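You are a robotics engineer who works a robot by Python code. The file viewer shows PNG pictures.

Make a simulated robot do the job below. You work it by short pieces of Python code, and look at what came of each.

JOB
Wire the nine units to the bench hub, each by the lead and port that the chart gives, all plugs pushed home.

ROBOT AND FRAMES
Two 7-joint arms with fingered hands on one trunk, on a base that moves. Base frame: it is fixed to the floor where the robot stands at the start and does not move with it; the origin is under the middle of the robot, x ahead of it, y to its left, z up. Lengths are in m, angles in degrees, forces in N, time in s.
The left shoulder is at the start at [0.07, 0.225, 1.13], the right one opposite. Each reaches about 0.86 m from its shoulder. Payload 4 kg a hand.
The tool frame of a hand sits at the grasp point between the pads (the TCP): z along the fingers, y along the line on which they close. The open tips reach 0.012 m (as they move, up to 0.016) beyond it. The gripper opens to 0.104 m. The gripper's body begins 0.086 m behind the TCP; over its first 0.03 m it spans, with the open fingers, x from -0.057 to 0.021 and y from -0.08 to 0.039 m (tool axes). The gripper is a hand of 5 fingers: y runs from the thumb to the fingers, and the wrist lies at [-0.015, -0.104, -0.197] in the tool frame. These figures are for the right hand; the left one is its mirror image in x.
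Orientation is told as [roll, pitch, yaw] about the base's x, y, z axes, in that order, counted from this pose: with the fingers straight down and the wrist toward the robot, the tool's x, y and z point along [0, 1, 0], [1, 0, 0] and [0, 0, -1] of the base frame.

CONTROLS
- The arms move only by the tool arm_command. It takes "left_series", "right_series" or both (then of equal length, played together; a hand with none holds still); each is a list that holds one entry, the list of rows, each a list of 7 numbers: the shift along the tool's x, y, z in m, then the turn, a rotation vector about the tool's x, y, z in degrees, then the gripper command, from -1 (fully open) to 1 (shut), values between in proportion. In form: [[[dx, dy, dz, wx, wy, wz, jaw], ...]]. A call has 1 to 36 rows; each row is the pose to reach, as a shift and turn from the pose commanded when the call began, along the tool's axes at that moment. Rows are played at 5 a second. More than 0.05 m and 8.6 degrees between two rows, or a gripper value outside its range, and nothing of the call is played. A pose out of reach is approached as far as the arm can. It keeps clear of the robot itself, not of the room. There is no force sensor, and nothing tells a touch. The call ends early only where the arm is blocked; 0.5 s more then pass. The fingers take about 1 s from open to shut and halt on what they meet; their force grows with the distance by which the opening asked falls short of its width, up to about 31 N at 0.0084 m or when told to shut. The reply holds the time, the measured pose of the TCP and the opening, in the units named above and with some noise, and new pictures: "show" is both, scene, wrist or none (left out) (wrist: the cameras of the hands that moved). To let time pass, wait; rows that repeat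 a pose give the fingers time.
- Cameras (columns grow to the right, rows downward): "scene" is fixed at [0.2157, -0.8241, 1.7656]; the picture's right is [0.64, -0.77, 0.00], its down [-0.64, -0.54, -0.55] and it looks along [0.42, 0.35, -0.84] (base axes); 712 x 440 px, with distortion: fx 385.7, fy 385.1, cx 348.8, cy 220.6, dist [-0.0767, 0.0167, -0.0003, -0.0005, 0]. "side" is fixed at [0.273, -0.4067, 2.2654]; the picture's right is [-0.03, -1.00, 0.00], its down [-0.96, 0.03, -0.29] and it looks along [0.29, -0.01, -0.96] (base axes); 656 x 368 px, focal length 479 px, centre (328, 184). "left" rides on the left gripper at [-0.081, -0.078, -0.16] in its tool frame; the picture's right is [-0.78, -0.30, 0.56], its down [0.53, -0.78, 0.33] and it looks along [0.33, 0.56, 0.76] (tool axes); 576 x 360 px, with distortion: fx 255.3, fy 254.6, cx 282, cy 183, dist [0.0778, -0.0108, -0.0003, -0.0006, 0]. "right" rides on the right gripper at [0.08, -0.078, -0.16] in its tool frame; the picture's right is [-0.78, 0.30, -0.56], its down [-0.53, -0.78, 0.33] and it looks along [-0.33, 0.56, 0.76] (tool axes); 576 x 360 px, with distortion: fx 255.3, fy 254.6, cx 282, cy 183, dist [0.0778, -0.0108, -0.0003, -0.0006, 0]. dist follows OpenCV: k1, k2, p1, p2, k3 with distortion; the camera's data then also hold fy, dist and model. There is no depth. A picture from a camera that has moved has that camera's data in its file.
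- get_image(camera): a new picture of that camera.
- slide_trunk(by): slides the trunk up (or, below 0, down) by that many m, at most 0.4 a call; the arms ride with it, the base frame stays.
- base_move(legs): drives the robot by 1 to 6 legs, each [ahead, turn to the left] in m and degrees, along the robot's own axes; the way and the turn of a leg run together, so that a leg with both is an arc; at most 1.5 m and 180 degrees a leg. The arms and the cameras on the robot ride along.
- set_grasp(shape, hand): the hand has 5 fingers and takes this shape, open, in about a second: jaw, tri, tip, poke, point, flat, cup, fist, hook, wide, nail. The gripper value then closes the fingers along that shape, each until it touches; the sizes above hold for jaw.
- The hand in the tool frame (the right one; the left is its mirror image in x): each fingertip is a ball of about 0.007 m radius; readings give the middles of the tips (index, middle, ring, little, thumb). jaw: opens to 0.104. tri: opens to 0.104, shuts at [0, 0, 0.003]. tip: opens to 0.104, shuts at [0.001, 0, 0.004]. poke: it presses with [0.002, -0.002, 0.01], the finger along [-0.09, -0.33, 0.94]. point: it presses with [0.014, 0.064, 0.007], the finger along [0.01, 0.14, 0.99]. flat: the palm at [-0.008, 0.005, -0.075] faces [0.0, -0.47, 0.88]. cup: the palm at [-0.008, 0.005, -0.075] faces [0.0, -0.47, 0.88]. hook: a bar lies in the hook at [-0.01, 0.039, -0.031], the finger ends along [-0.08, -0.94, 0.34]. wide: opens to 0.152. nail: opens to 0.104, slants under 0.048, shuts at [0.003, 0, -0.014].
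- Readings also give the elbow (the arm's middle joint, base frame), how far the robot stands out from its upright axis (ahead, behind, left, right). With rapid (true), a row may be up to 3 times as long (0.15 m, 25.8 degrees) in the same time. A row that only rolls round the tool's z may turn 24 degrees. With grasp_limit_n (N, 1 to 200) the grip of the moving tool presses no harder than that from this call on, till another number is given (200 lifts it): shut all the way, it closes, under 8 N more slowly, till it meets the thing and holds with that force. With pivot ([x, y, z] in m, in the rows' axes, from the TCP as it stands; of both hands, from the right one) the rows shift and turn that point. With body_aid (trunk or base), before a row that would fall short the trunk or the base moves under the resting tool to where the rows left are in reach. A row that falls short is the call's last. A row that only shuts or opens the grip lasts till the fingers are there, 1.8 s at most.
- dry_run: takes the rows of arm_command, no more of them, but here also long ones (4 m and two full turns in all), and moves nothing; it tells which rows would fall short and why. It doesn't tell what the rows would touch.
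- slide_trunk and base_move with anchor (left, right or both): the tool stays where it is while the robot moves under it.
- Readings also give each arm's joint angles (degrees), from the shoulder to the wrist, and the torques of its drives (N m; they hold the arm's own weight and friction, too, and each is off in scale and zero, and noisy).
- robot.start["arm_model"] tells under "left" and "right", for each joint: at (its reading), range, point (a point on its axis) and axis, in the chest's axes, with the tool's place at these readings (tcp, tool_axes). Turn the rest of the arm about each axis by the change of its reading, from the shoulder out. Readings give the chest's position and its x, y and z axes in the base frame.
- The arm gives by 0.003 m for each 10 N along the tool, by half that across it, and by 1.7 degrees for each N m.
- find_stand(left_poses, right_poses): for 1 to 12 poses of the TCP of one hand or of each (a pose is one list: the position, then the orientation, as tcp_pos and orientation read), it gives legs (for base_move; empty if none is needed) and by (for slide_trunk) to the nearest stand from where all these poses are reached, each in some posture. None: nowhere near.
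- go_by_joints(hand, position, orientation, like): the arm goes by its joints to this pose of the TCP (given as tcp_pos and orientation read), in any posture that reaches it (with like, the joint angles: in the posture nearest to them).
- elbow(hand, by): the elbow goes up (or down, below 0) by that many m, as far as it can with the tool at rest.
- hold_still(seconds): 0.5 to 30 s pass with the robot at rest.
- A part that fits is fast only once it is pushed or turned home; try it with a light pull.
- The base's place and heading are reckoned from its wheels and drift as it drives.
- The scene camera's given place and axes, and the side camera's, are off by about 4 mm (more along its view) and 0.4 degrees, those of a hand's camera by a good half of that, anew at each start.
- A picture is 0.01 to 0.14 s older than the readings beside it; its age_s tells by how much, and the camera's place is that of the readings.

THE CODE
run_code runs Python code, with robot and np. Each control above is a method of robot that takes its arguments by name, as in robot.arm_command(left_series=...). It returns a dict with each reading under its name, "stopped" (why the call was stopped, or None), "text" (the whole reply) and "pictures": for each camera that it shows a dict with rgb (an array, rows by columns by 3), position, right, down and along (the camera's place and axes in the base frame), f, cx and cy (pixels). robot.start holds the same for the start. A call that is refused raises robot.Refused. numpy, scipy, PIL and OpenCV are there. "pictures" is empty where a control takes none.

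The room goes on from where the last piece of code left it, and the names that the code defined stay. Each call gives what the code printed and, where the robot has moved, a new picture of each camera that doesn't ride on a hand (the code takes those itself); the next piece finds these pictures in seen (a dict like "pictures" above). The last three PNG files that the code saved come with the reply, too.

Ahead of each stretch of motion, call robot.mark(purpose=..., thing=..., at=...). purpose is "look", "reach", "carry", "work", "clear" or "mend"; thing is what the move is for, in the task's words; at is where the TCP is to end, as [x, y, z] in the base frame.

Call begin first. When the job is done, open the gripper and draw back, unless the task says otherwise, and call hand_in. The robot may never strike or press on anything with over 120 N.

Request:
begin()

```text
The code runs in /workdir/runs/start0.
clock: 0.0
left_tcp_pos: [0.5423, -0.0461, 1.1565]
left_orientation: [0.0, 0.0, 0.0]
left_opening: 0.1035
left_shape: jaw
left_fingertips: [[-0.0055, 0.0585, 0.0031], [0.0108, 0.059, 0.0037], [0.0284, 0.0601, -0.0002], [0.0429, 0.057, -0.0197], [0.0004, -0.0591, 0.0014]]
left_joint angles: [111.6, 8.8, -77.3, 84.5, -106.3, 98.4, -107.2]
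left_joint torques: [15.18, 0.82, 2.92, -1.96, -0.59, 0.01, -0.19]
left_elbow: [0.3717, 0.2604, 1.2572]
right_tcp_pos: [0.4059, -0.4642, 1.0839]
right_orientation: [0.0, 0.0, 0.0]
right_opening: 0.1035
right_shape: jaw
right_fingertips: [[0.0058, 0.0578, 0.0033], [-0.0106, 0.0598, 0.0034], [-0.0278, 0.0585, 0.0], [-0.0426, 0.0566, -0.0187], [0.0004, -0.0596, 0.002]]
right_joint angles: [38.8, 116.6, -26.5, 115.5, 106.8, -58.2, 13.9]
right_joint torques: [4.79, 14.55, 4.41, -2.23, -0.11, 0.57, 0.09]
right_elbow: [-0.0046, -0.5236, 1.2486]
trunk travel left (down, up): [-0.625, 0.315]
robot x, y, heading: [-0.0022, 0.0027, -0.2]
stands out: [0.618, 0.27, 0.323, 0.595]
chest position: [0.0007, -0.0002, 1.1308]
chest axes: [[1.0, 0.0, -0.0002], [0.0, 1.0, 0.0002], [0.0002, -0.0002, 1.0]]
at 0 s; pictures: scene, side
```

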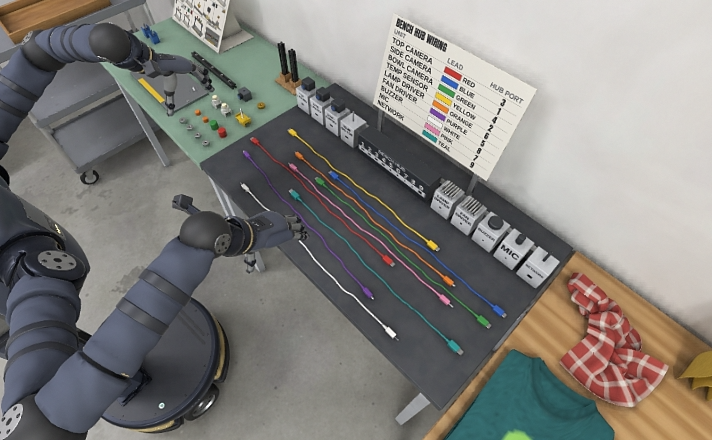

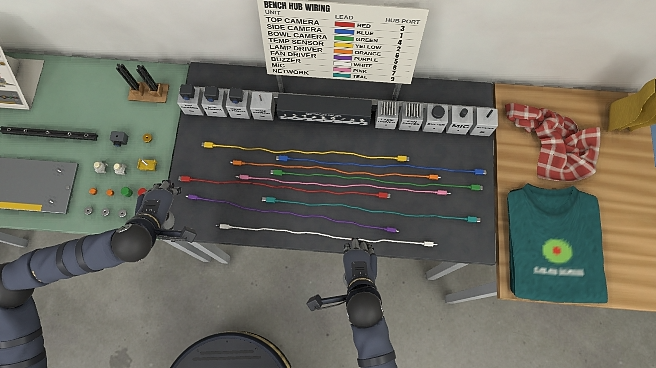

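```python
import cv2, json
from PIL import Image
print(robot.start.keys())
for k,v in robot.start.items():
    if k not in ('pictures','text'): print(k, v)
print([m for m in dir(robot) if not m.startswith('_')])
P=robot.start['pictures']
for k,v in P.items():
    print(k,{a:b for a,b in v.items() if a!='rgb'})
def save(img,name,box=None,s=1,interp=cv2.INTER_CUBIC):
    if box is not None:
        x0,y0,x1,y1=box; img=img[y0:y1,x0:x1]
    img=np.clip(img,0,255).astype(np.uint8)
    img=cv2.resize(img,None,fx=s,fy=s,interpolation=interp)
    Image.fromarray(img).save(name)
def avg(cam,n=8):
    L=[robot.get_image(camera=cam)['pictures'][cam] for i in range(n)]
    d=dict(L[-1]); d['rgb']=np.mean([l['rgb'].astype(float) for l in L],0)
    return d
sc=avg('scene');sd=avg('side')
save(sc['rgb'],'a.png',(280,0,580,300),4)
save(sd['rgb'],'b.png',(165,0,510,260),4)
```

```text
dict_keys(['stopped', 'text', 'clock', 'left_tcp_pos', 'left_orientation', 'left_opening', 'left_shape', 'left_fingertips', 'left_joint angles', 'left_joint torques', 'left_elbow', 'right_tcp_pos', 'right_orientation', 'right_opening', 'right_shape', 'right_fingertips', 'right_joint angles', 'right_joint torques', 'right_elbow', 'trunk travel left (down, up)', 'robot x, y, heading', 'stands out', 'chest position', 'chest axes', 'pictures', 'arm_model'])
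stopped None
clock 0.0
left_tcp_pos [0.5423, -0.0461, 1.1565]
left_orientation [0.0, 0.0, 0.0]
left_opening 0.1035
left_shape jaw
left_fingertips [[-0.0055, 0.0585, 0.0031], [0.0108, 0.059, 0.0037], [0.0284, 0.0601, -0.0002], [0.0429, 0.057, -0.0197], [0.0004, -0.0591, 0.0014]]
left_joint angles [111.6, 8.8, -77.3, 84.5, -106.3, 98.4, -107.2]
left_joint torques [15.18, 0.82, 2.92, -1.96, -0.59, 0.01, -0.19]
left_elbow [0.3717, 0.2604, 1.2572]
right_tcp_pos [0.4059, -0.4642, 1.0839]
right_orientation [0.0, 0.0, 0.0]
right_opening 0.1035
right_shape jaw
right_fingertips [[0.0058, 0.0578, 0.0033], [-0.0106, 0.0598, 0.0034], [-0.0278, 0.0585, 0.0], [-0.0426, 0.0566, -0.0187], [0.0004, -0.0596, 0.002]]
right_joint angles [38.8, 116.6, -26.5, 115.5, 106.8, -58.2, 13.9]
right_joint torques [4.79, 14.55, 4.41, -2.23, -0.11, 0.57, 0.09]
right_elbow [-0.0046, -0.5236, 1.2486]
trunk travel left (down, up) [-0.625, 0.315]
robot x, y, heading [-0.0022, 0.0027, -0.2]
stands out [0.618, 0.27, 0.323, 0.595]
chest position [0.0007, -0.0002, 1.1308]
chest axes [[1.0, 0.0, -0.0002], [0.0, 1.0, 0.0002], [0.0002, -0.0002, 1.0]]
arm_model {'left': {'at': [111.64, 8.84, -77.31, 84.54, -106.26, 98.43, -107.18], 'range': [[-66.0, 170.0], [-23.0, 147.0], [-147.0, 147.0], [2.0, 144.0], [-164.0, 164.0], [-115.0, 115.0], [-172.0, 172.0]], 'point': [[0.0698, 0.1552, 0.0], [0.0698, 0.2252, 0.0], [0.1608, 0.2404, 0.0361], [0.3741, 0.2567, 0.1255], [0.4067, 0.1678, 0.1613], [0.4373, -0.0314, 0.2231], [0.4704, -0.0314, 0.1792]], 'axis': [[0.0, -1.0, 0.0002], [-0.3688, 0.0002, 0.9295], [-0.9185, -0.1537, -0.3644], [0.3912, -0.2173, -0.8943], [-0.1454, 0.9449, -0.2932], [0.7628, 0.2958, 0.575], [-0.6019, -0.0001, 0.7986]], 'slides': [False, False, False, False, False, False, False], 'tcp': [0.5418, -0.0464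, 0.0259], 'tool_axes': [[-0.0004, 1.0, -0.0002], [1.0, 0.0004, 0.0001], [0.0001, -0.0002, -1.0]]}, 'right': {'at': [38.78, 116.63, -26.47, 115.51, 106.75, -58.18, 13.94], 'range': [[-66.0, 170.0], [-23.0, 147.0], [-147.0, 147.0], [2.0, 144.0], [-164.0, 164.0], [-115.0, 115.0], [-172.0, 172.0]], 'point': [[0.0698, -0.1548, 0.0001], [0.0698, -0.2248, 0.0001], [0.042, -0.3133, 0.0347], [-0.0039, -0.5237, 0.1205], [0.096, -0.5213, 0.1364], [0.3017, -0.4781, 0.1523], [0.3348, -0.4781, 0.1084]], 'axis': [[0.0, -1.0, 0.0002], [-0.7794, -0.0001, -0.6265], [-0.2808, -0.8938, 0.3495], [-0.1539, 0.4014, 0.9029], [0.9759, 0.2047, 0.0754], [0.1924, -0.9705, 0.145], [0.6019, 0.0, -0.7986]], 'slides': [False, False, False, False, False, False, False], 'tcp': [0.4062, -0.4631, -0.0449], 'tool_axes': [[0.0, 1.0, 0.0], [1.0, 0.0, 0.0001], [0.0001, 0.0, -1.0]]}}
['Refused', 'start']
scene {'position': array([ 0.2157, -0.8241,  1.7656]), 'right': array([ 0.6438, -0.7652,  0.    ]), 'down': array([-0.6393, -0.5379, -0.5496]), 'along': array([ 0.4205,  0.3538, -0.8355]), 'f': 385.7, 'cx': 348.8, 'cy': 220.6, 'fy': 385.1, 'dist': array([-0.0767,  0.0167, -0.0003, -0.0005,  0.    ]), 'model': 'radial', 'age_s': 0.041}
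right {'position': array([ 0.3282, -0.3832,  1.2448]), 'right': array([ 0.2959, -0.7761,  0.5569]), 'down': array([-0.776 , -0.5352, -0.3338]), 'along': array([ 0.5571, -0.3333, -0.7605]), 'f': 255.3, 'cx': 282.0, 'cy': 183.0, 'fy': 254.6, 'dist': array([ 0.0778, -0.0108, -0.0003, -0.0006,  0.    ]), 'model': 'radial', 'age_s': 0.023}
left {'position': array([ 0.4654, -0.1279,  1.3152]), 'right': array([-0.2955, -0.7766, -0.5565]), 'down': array([-0.7783,  0.5334, -0.331 ]), 'along': array([ 0.5539,  0.3354, -0.7621]), 'f': 255.3, 'cx': 282.0, 'cy': 183.0, 'fy': 254.6, 'dist': array([ 0.0778, -0.0108, -0.0003, -0.0006,  0.    ]), 'model': 'radial', 'age_s': 0.039}
side {'position': array([ 0.273 , -0.4067,  2.2654]), 'right': array([-0.0261, -0.9997,  0.    ]), 'down': array([-0.9567,  0.025 , -0.2901]), 'along': array([ 0.29  , -0.0076, -0.957 ]), 'f': 478.8, 'cx': 328.0, 'cy': 184.0, 'age_s': 0.034}
at 0 s; pictures: a.png, b.png
```

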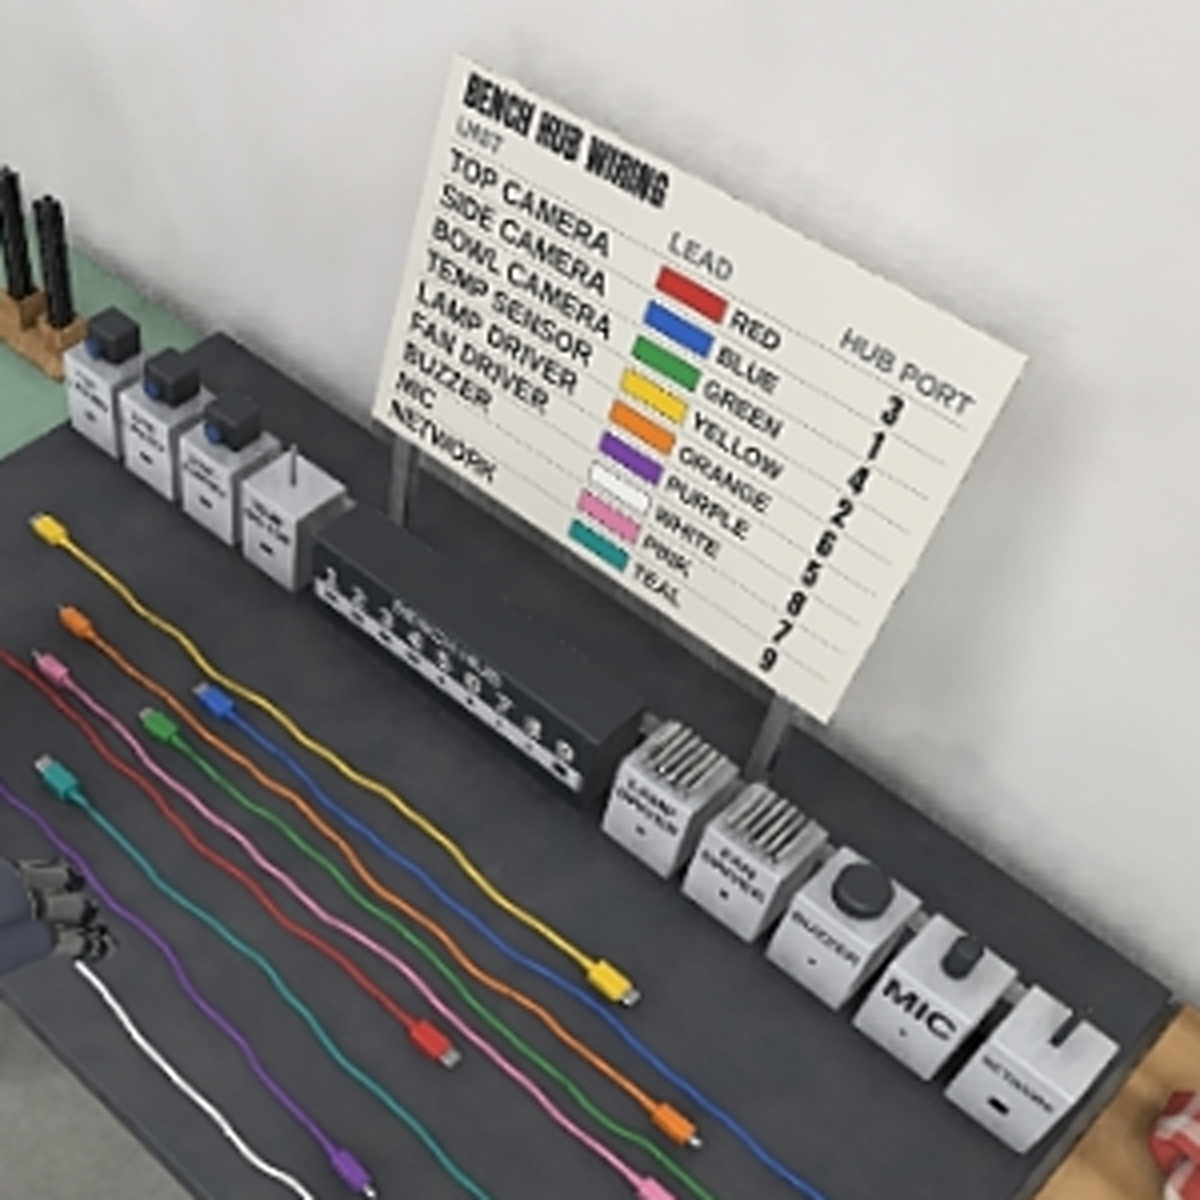

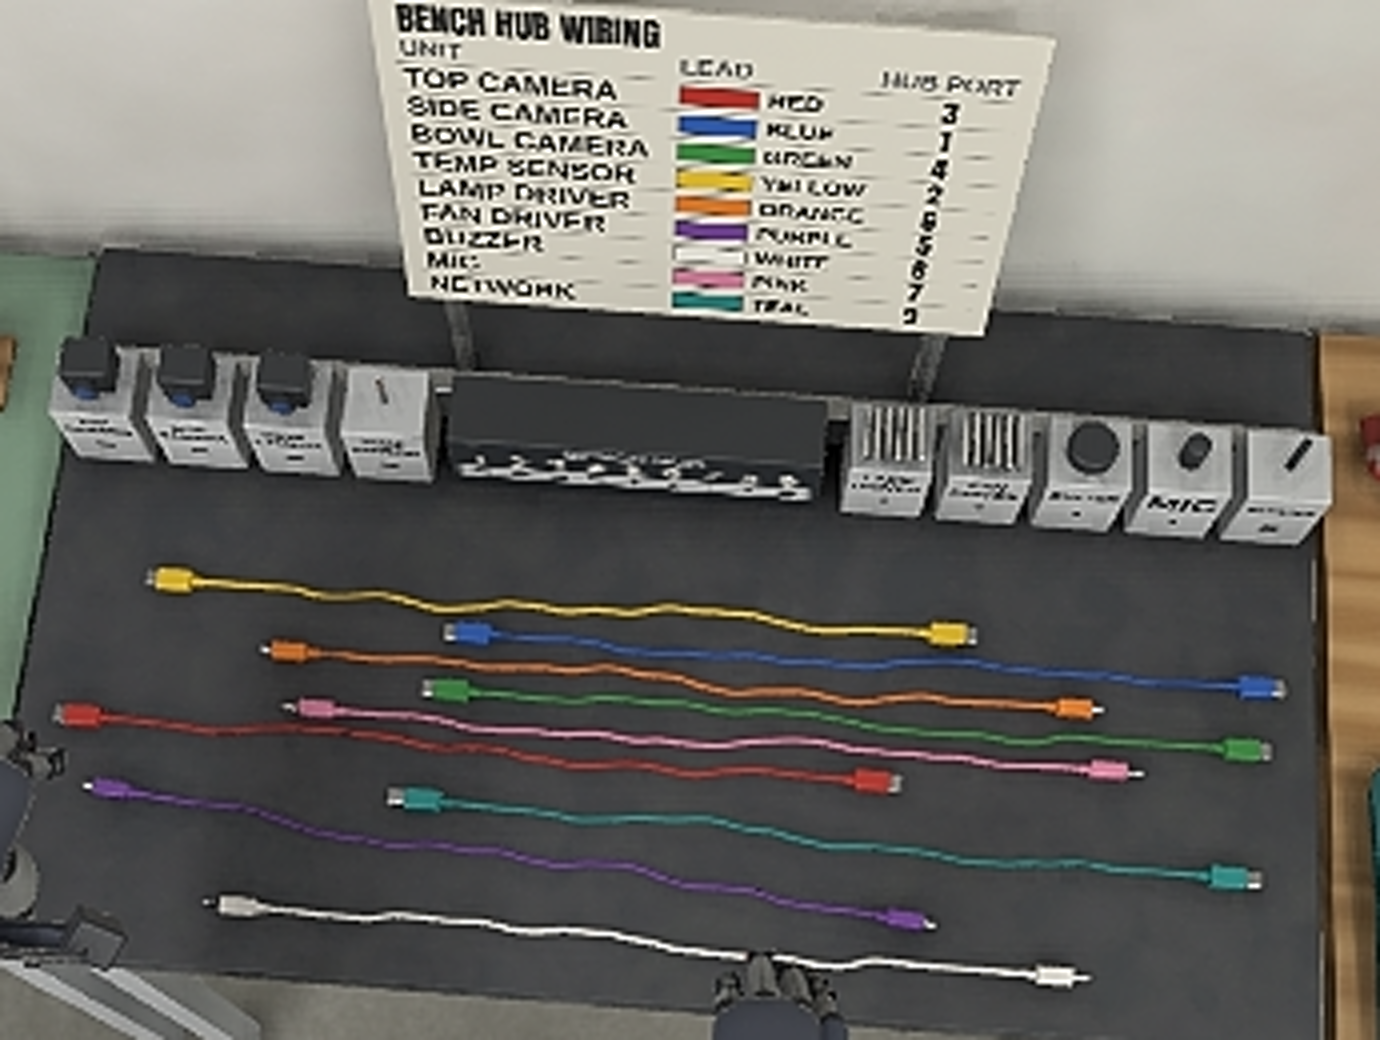

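```python
L0=avg('left');R0=avg('right')
save(L0['rgb'],'a.png',None,2.5)
save(R0['rgb'],'b.png',None,2.5)
print(robot.start['text'])
```

```text
clock: 0.0
left_tcp_pos: [0.5423, -0.0461, 1.1565]
left_orientation: [0.0, 0.0, 0.0]
left_opening: 0.1035
left_shape: jaw
left_fingertips: [[-0.0055, 0.0585, 0.0031], [0.0108, 0.059, 0.0037], [0.0284, 0.0601, -0.0002], [0.0429, 0.057, -0.0197], [0.0004, -0.0591, 0.0014]]
left_joint angles: [111.6, 8.8, -77.3, 84.5, -106.3, 98.4, -107.2]
left_joint torques: [15.18, 0.82, 2.92, -1.96, -0.59, 0.01, -0.19]
left_elbow: [0.3717, 0.2604, 1.2572]
right_tcp_pos: [0.4059, -0.4642, 1.0839]
right_orientation: [0.0, 0.0, 0.0]
right_opening: 0.1035
right_shape: jaw
right_fingertips: [[0.0058, 0.0578, 0.0033], [-0.0106, 0.0598, 0.0034], [-0.0278, 0.0585, 0.0], [-0.0426, 0.0566, -0.0187], [0.0004, -0.0596, 0.002]]
right_joint angles: [38.8, 116.6, -26.5, 115.5, 106.8, -58.2, 13.9]
right_joint torques: [4.79, 14.55, 4.41, -2.23, -0.11, 0.57, 0.09]
right_elbow: [-0.0046, -0.5236, 1.2486]
trunk travel left (down, up): [-0.625, 0.315]
robot x, y, heading: [-0.0022, 0.0027, -0.2]
stands out: [0.618, 0.27, 0.323, 0.595]
chest position: [0.0007, -0.0002, 1.1308]
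chest axes: [[1.0, 0.0, -0.0002], [0.0, 1.0, 0.0002], [0.0002, -0.0002, 1.0]]
at 0 s; pictures: a.png, b.png
```

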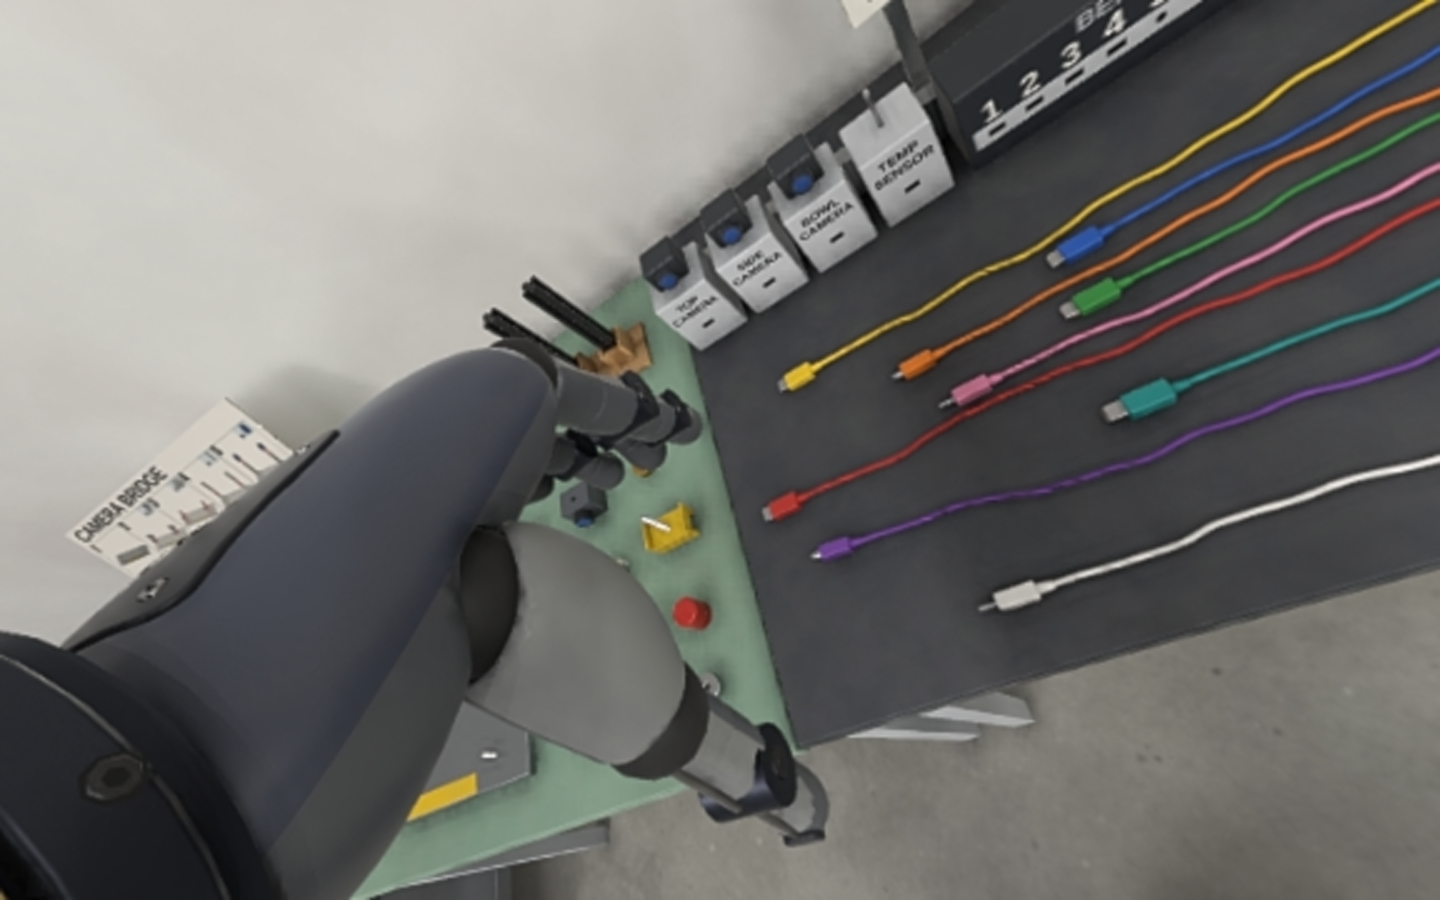

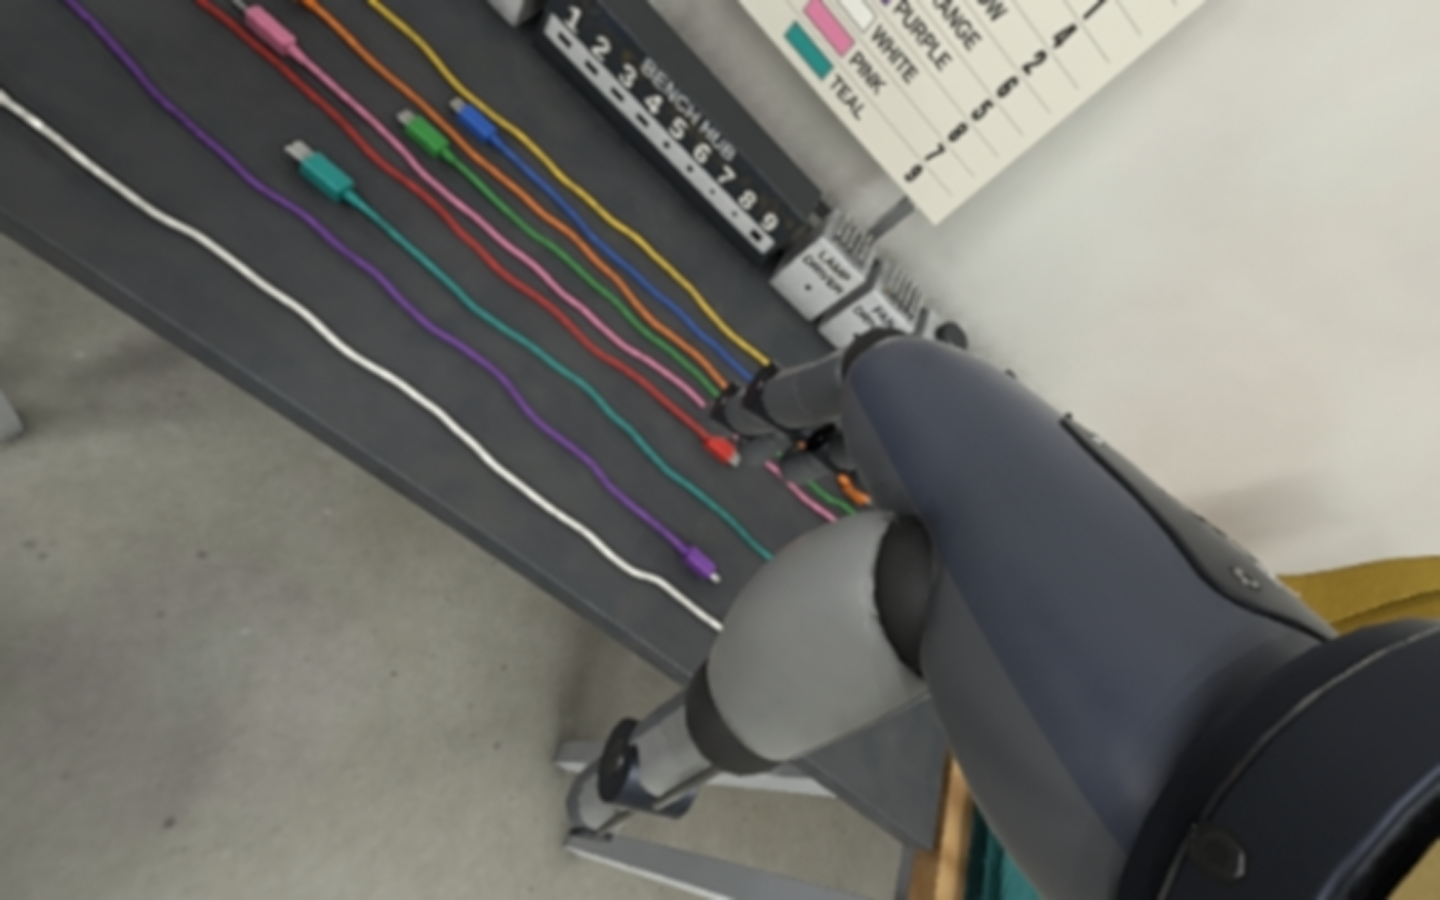

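```python
from scipy.spatial.transform import Rotation as Rot
from scipy.optimize import least_squares
def camR(c): return np.array([c['right'],c['down'],c['along']])
def proj(c,P):
    P=np.atleast_2d(np.array(P,float)); q=(P-c['position'])@camR(c).T
    x=q[:,0]/q[:,2]; y=q[:,1]/q[:,2]
    d=c.get('dist')
    if d is not None:
        k1,k2,p1,p2,k3=d; r2=x*x+y*y; f=1+k1*r2+k2*r2*r2+k3*r2**3
        x,y=x*f+2*p1*x*y+p2*(r2+2*x*x), y*f+p1*(r2+2*y*y)+2*p2*x*y
    return np.stack([c['f']*x+c['cx'],c.get('fy',c['f'])*y+c['cy']],1)
def ray(c,uv):
    uv=np.atleast_2d(np.array(uv,float))
    xd=(uv[:,0]-c['cx'])/c['f']; yd=(uv[:,1]-c['cy'])/c.get('fy',c['f'])
    x,y=xd.copy(),yd.copy(); d=c.get('dist')
    if d is not None:
        k1,k2,p1,p2,k3=d
        for i in range(30):
            r2=x*x+y*y; f=1+k1*r2+k2*r2*r2+k3*r2**3
            x,y=(xd-2*p1*x*y-p2*(r2+2*x*x))/f,(yd-p1*(r2+2*y*y)-2*p2*x*y)/f
    v=np.stack([x,y,np.ones_like(x)],1)@camR(c)
    return v/np.linalg.norm(v,axis=1,keepdims=True)
def onz(c,uv,z):
    v=ray(c,uv); t=(z-c['position'][2])/v[:,2]; return c['position']+v*t[:,None]
def onplane(c,uv,p0,n):
    v=ray(c,uv); t=((np.array(p0)-c['position'])@n)/(v@n); return c['position']+v*t[:,None]
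def tri(obs):
    A=np.zeros((3,3));b=np.zeros(3)
    for c,uv in obs:
        v=ray(c,uv)[0]; M=np.eye(3)-np.outer(v,v); A+=M; b+=M@c['position']
    p=np.linalg.solve(A,b)
    r=least_squares(lambda p:np.concatenate([proj(c,p)[0]-uv for c,uv in obs]),p)
    return r.x,r.fun
def crop(c,box,s,name,grid=10,pts=None,lines=None,gamma=1.0):
    img=c['rgb'] if isinstance(c,dict) else c
    x0,y0,x1,y1=[int(v) for v in box]
    x0=max(x0,0);y0=max(y0,0);x1=min(x1,img.shape[1]);y1=min(y1,img.shape[0])
    im=np.clip(img[y0:y1,x0:x1].astype(np.float32),0,255)
    im=cv2.resize(im,None,fx=s,fy=s,interpolation=cv2.INTER_CUBIC)
    im=(255*(np.clip(im,0,255)/255)**gamma).astype(np.uint8).copy()
    T=lambda u,v:(int(round((u-x0+.5)*s-.5)),int(round((v-y0+.5)*s-.5)))
    if grid:
        for u in range((x0//grid+1)*grid,x1,grid):
            a=T(u,y0)[0]; cv2.line(im,(a,0),(a,8),(255,255,0),1); cv2.putText(im,str(u),(a-12,20),0,0.4,(255,255,0),1)
        for v in range((y0//grid+1)*grid,y1,grid):
            a=T(x0,v)[1]; cv2.line(im,(0,a),(8,a),(255,255,0),1); cv2.putText(im,str(v),(10,a+4),0,0.4,(255,255,0),1)
    if pts is not None:
        for u,v in pts: cv2.circle(im,T(u,v),2,(255,0,255),-1)
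    if lines is not None:
        for ln in lines:
            for a,b in zip(ln[:-1],ln[1:]): cv2.line(im,T(*a),T(*b),(0,255,255),1,cv2.LINE_AA)
    if name: Image.fromarray(im).save(name)
    return im
np.set_printoptions(precision=4,suppress=True,linewidth=150)
# rough triangulation
def S(x,y): return (280+(x+.5)/4-.5,(y+.5)/4-.5)
def D(x,y): return (165+(x+.5)/4-.5,(y+.5)/4-.5)
def Hh(x,y): return ((x+.5)/2.5-.5,(y+.5)/2.5-.5)
pts={'yelL':[(sc,S(48,530)),(sd,D(174,579)),(L0,Hh(798,377))],
'bluL':[(sc,S(216,703)),(sd,D(473,632)),(L0,Hh(1080,246)),(R0,Hh(477,122))],
'tealL':[(sc,S(59,781)),(sd,D(423,799)),(L0,Hh(1147,399)),(R0,Hh(326,176))],
'redR':[(sc,S(431,1041)),(sd,D(872,780)),(R0,Hh(720,449))],
'purR':[(sc,S(350,1170)),(sd,D(905,918)),(R0,Hh(701,563))],
'top':[(sc,S(91,416)),(sd,D(106,444)),(L0,Hh(708,323))],
'temp':[(sc,S(267,549)),(sd,D(391,465)),(L0,Hh(912,187))],
'lamp':[(sc,S(641,830)),(sd,D(884,500)),(R0,Hh(808,287))],
'net':[(sc,S(998,1105)),(sd,D(1268,528))],
'mic':[(sc,S(902,1032)),(sd,D(1172,521))],
'h1':[(sc,S(331,596)),(L0,Hh(997,129)),(R0,Hh(565,41))],
'h9':[(sc,S(565,774)),(R0,Hh(757,237))],
}
for k,o in pts.items():
    p,r=tri(o); print(k,p,np.round(r,1))
```

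```text
yelL [ 0.8541 -0.0292  0.8094] [ 1.   0.4 -0.7  1.5 -0.6 -0.7]
bluL [ 0.7962 -0.2707  0.8155] [-0.4 -0.5 -1.5  2.6 -1.3 -0.6  1.7  1. ]
tealL [ 0.6567 -0.2313  0.8198] [-0.7 -0.5 -1.8  2.8 -0.7  0.2  2.2  0.2]
redR [ 0.6712 -0.587   0.8032] [ 1.3 -0.  -1.   1.6  0.2 -0.5]
purR [ 0.5575 -0.605   0.8079] [ 1.4 -0.1 -1.1  2.   0.3 -0.5]
top [0.9667 0.0254 0.8335] [ 0.7  0.6 -0.5  0.9 -0.6 -0.6]
temp [ 0.9403 -0.208   0.8338] [ 1.   0.4 -0.6  1.3 -0.6 -0.5]
lamp [ 0.9011 -0.6065  0.8323] [ 1.  -0.7 -1.2  0.8  0.2  0.6]
net [ 0.8705 -0.9183  0.8243] [ 1.3 -0.4 -1.1  1.2]
mic [ 0.8773 -0.8403  0.8265] [ 1.4 -0.5 -1.1  1.3]
h1 [ 0.9234 -0.2818  0.8421] [-1.2 -0.1 -0.6 -0.1  0.9  0.7]
h9 [ 0.9085 -0.5292  0.8308] [-0.1 -1.2 -0.1  0.9]
at 0 s; pictures: none, as the robot has not moved
```

```python
import time,os
print(os.cpu_count())
def avg(cam,n=12):
    L=[robot.get_image(camera=cam) for i in range(n)]
    Pp=[l['pictures'][cam] for l in L]
    d=dict(Pp[-1]); d['rgb']=np.mean([l['rgb'].astype(np.float32) for l in Pp],0)
    d['pos_sd']=np.std([l['position'] for l in Pp],0)
    d['position']=np.mean([l['position'] for l in Pp],0)
    M=np.mean([camR(l) for l in Pp],0); U,_,Vt=np.linalg.svd(M); M=U@Vt
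    d['right'],d['down'],d['along']=M
    d['ax_sd']=np.std([l['along'] for l in Pp],0)
    d['reply']=L[-1]
    return d
t=time.time()
L0=avg('left');R0=avg('right');print(time.time()-t)
print(L0['pos_sd'],L0['ax_sd'],R0['pos_sd'],L0['reply'].keys(),L0['reply']['text'])
crop(L0,(295,80,500,260),7,'a.png')
crop(L0,(245,0,500,150),6,'b.png')
crop(R0,(190,0,380,150),7,'c.png')
```

```text
2
13.299695014953613
[0. 0. 0.] [0. 0. 0.] [0. 0. 0.] dict_keys(['stopped', 'text', 'taken', 'pictures']) taken
at 0 s; pictures: a.png, b.png, c.png
```

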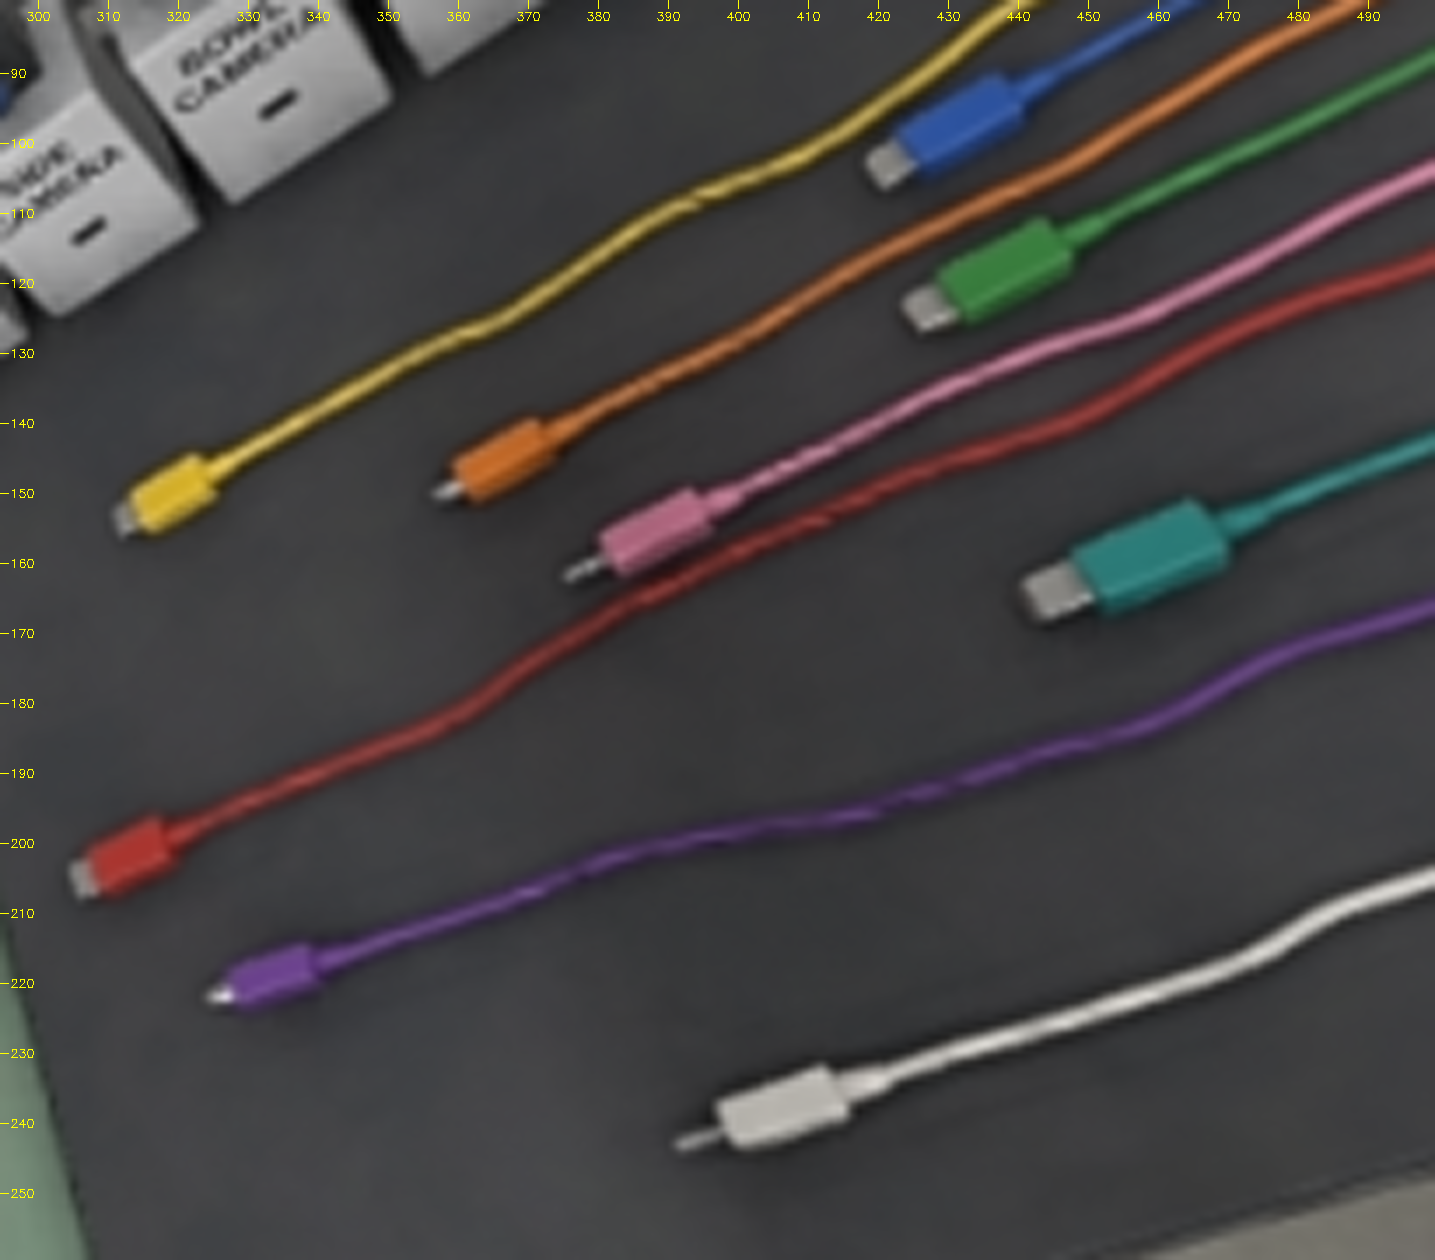

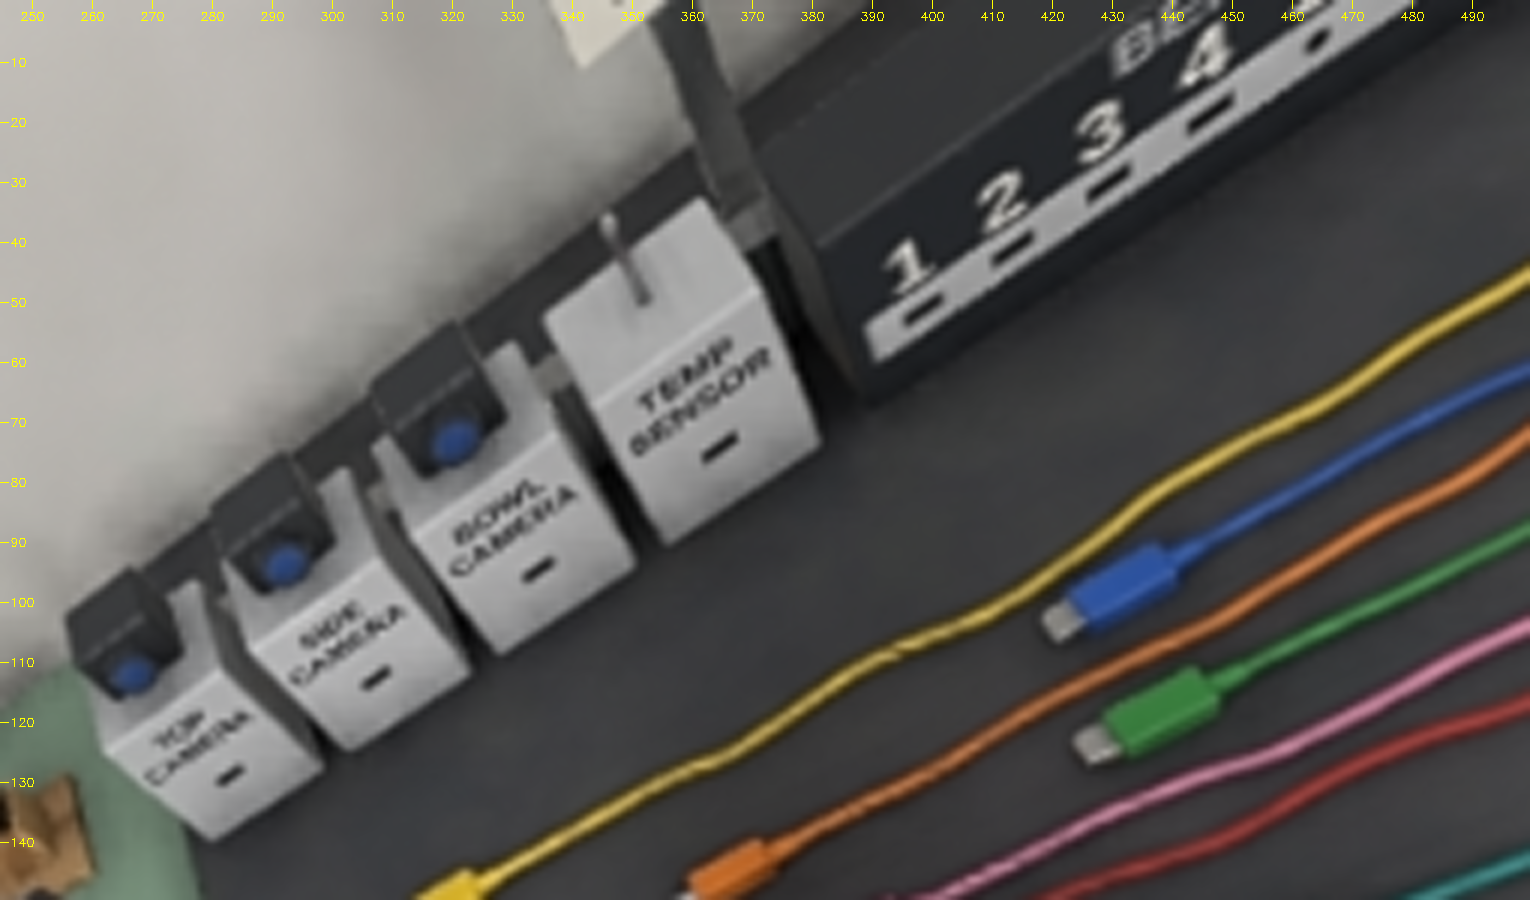

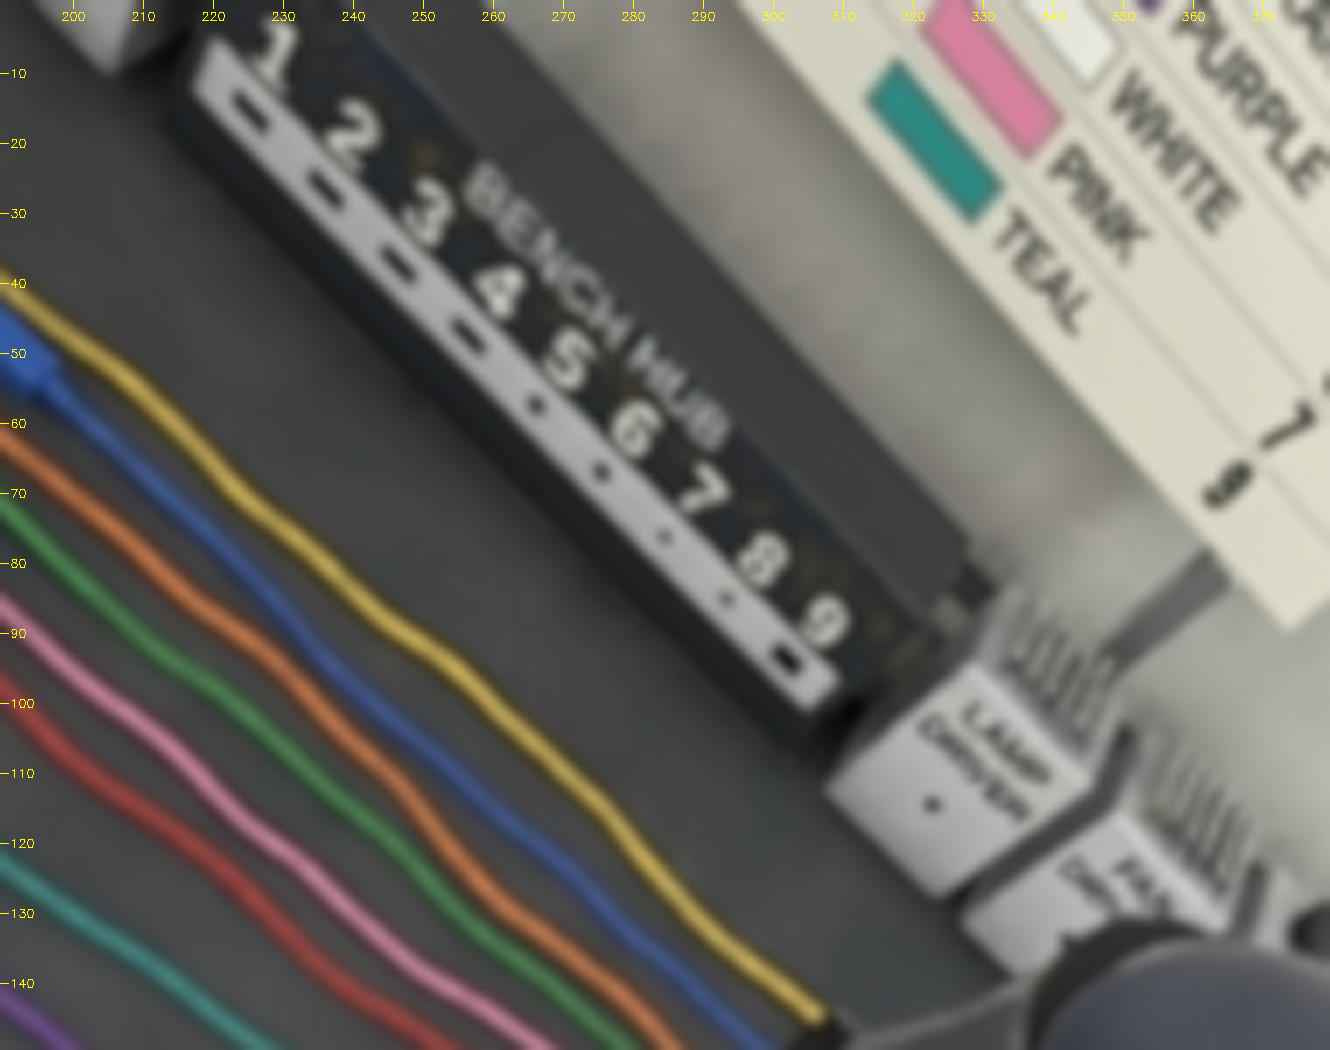

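```python
def gray(c): return np.asarray(c['rgb'],np.float32).mean(2)
def blob(c,uv,r=4,it=3):
    g=gray(c); u,v=uv
    for i in range(it):
        x0,y0=int(round(u))-r-1,int(round(v))-r-1
        w=g[max(y0,0):y0+2*r+3,max(x0,0):x0+2*r+3]; yy,xx=np.mgrid[max(y0,0):y0+2*r+3,max(x0,0):x0+2*r+3]
        yy=yy[:w.shape[0],:w.shape[1]];xx=xx[:w.shape[0],:w.shape[1]]
        m=(xx-u)**2+(yy-v)**2<=r*r
        bg=np.percentile(w[m],75); mn=w[m].min()
        d=np.clip(bg-w-0.35*(bg-mn),0,None)*m
        import scipy.ndimage as ndi
        lab,n=ndi.label(d>0)
        k=lab[np.argmin(np.abs(yy[:,0]-v)),np.argmin(np.abs(xx[0]-u))]
        if k==0: k=lab.flat[np.argmax(d)]
        d=d*(lab==k)
        u,v=(d*xx).sum()/d.sum(),(d*yy).sum()/d.sum()
    return np.array([u,v])
def C(x,y,x0,y0,s): return np.array([x0+(x+.5)/s-.5,y0+(y+.5)/s-.5])
oL={'top':C(230,776,245,0,6),'side':C(376,679,245,0,6),'bowl':C(538,571,245,0,6),'temp':C(720,447,245,0,6),'h1':C(924,311,245,0,6),'h2':C(1013,249,245,0,6),'h3':C(1108,183,245,0,6),'h4':C(1210,112,245,0,6),'h5':C(1318,41,245,0,6)}
oR={'h1':C(250,115,190,0,7),'h2':C(326,191,190,0,7),'h3':C(398,264,190,0,7),'h4':C(468,336,190,0,7),'h5':C(536,404,190,0,7),'h6':C(601,472,190,0,7),'h7':C(664,537,190,0,7),'h8':C(726,598,190,0,7),'h9':C(787,660,190,0,7),'lamp':C(933,804,190,0,7)}
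oS={'top':S(91,416),'side':S(146,458),'bowl':S(205,502),'temp':S(267,549),'lamp':S(641,830),'fan':S(724,894),'buzz':S(812,961),'mic':S(902,1032),'net':S(998,1105)}
oD={'top':D(106,444),'side':D(200,451),'bowl':D(295,457),'temp':D(391,465),'lamp':D(884,500),'fan':D(980,507),'buzz':D(1077,514),'mic':D(1172,521),'net':D(1268,528)}
for o,c,r in((oL,L0,4),(oR,R0,3),(oS,sc,3),(oD,sd,3)):
    for k in o:
        b=blob(c,o[k],r); print(k,np.round(b-o[k],2),end='; ')
        if np.linalg.norm(b-o[k])<0.7:o[k]=b
    print()
crop(sc,(280,70,450,220),8,'a.png')
crop(sc,(420,160,590,310),8,'b.png')
crop(sd,(170,75,510,150),4.5,'c.png')
```

```text
top [-0.07 -0.05]; side [ 0.06 -0.18]; bowl [ 0.05 -0.26]; temp [-0.04  0.03]; h1 [-0.11 -0.33]; h2 [-0.01 -0.14]; h3 [0.01 0.01]; h4 [0.05 0.2 ]; h5 [-0.13 -0.14]; 
h1 [ 0.21 -0.29]; h2 [-0.08 -0.13]; h3 [-0.01  0.04]; h4 [-0.   -0.01]; h5 [-0.    0.15]; h6 [0.04 0.03]; h7 [0.05 0.04]; h8 [0.07 0.21]; h9 [-0.1  -0.07]; lamp [-0.16  0.1 ]; 
top [-0.23  0.02]; side [-0.09 -0.12]; bowl [ 0.   -0.01]; temp [-0.23 -0.18]; lamp [-0.26  0.03]; fan [-0.11 -0.04]; buzz [-0.11  0.09]; mic [0.03 0.06]; net [-0.06  0.09]; 
top [0.2  0.11]; side [-0.26 -0.38]; bowl [-0.02  0.12]; temp [0.08 0.12]; lamp [-0.08  0.26]; fan [-0.31 -0.24]; buzz [-0.24 -0.12]; mic [0.13 0.13]; net [-0.09  0.21];
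at 0 s; pictures: a.png, b.png, c.png
```

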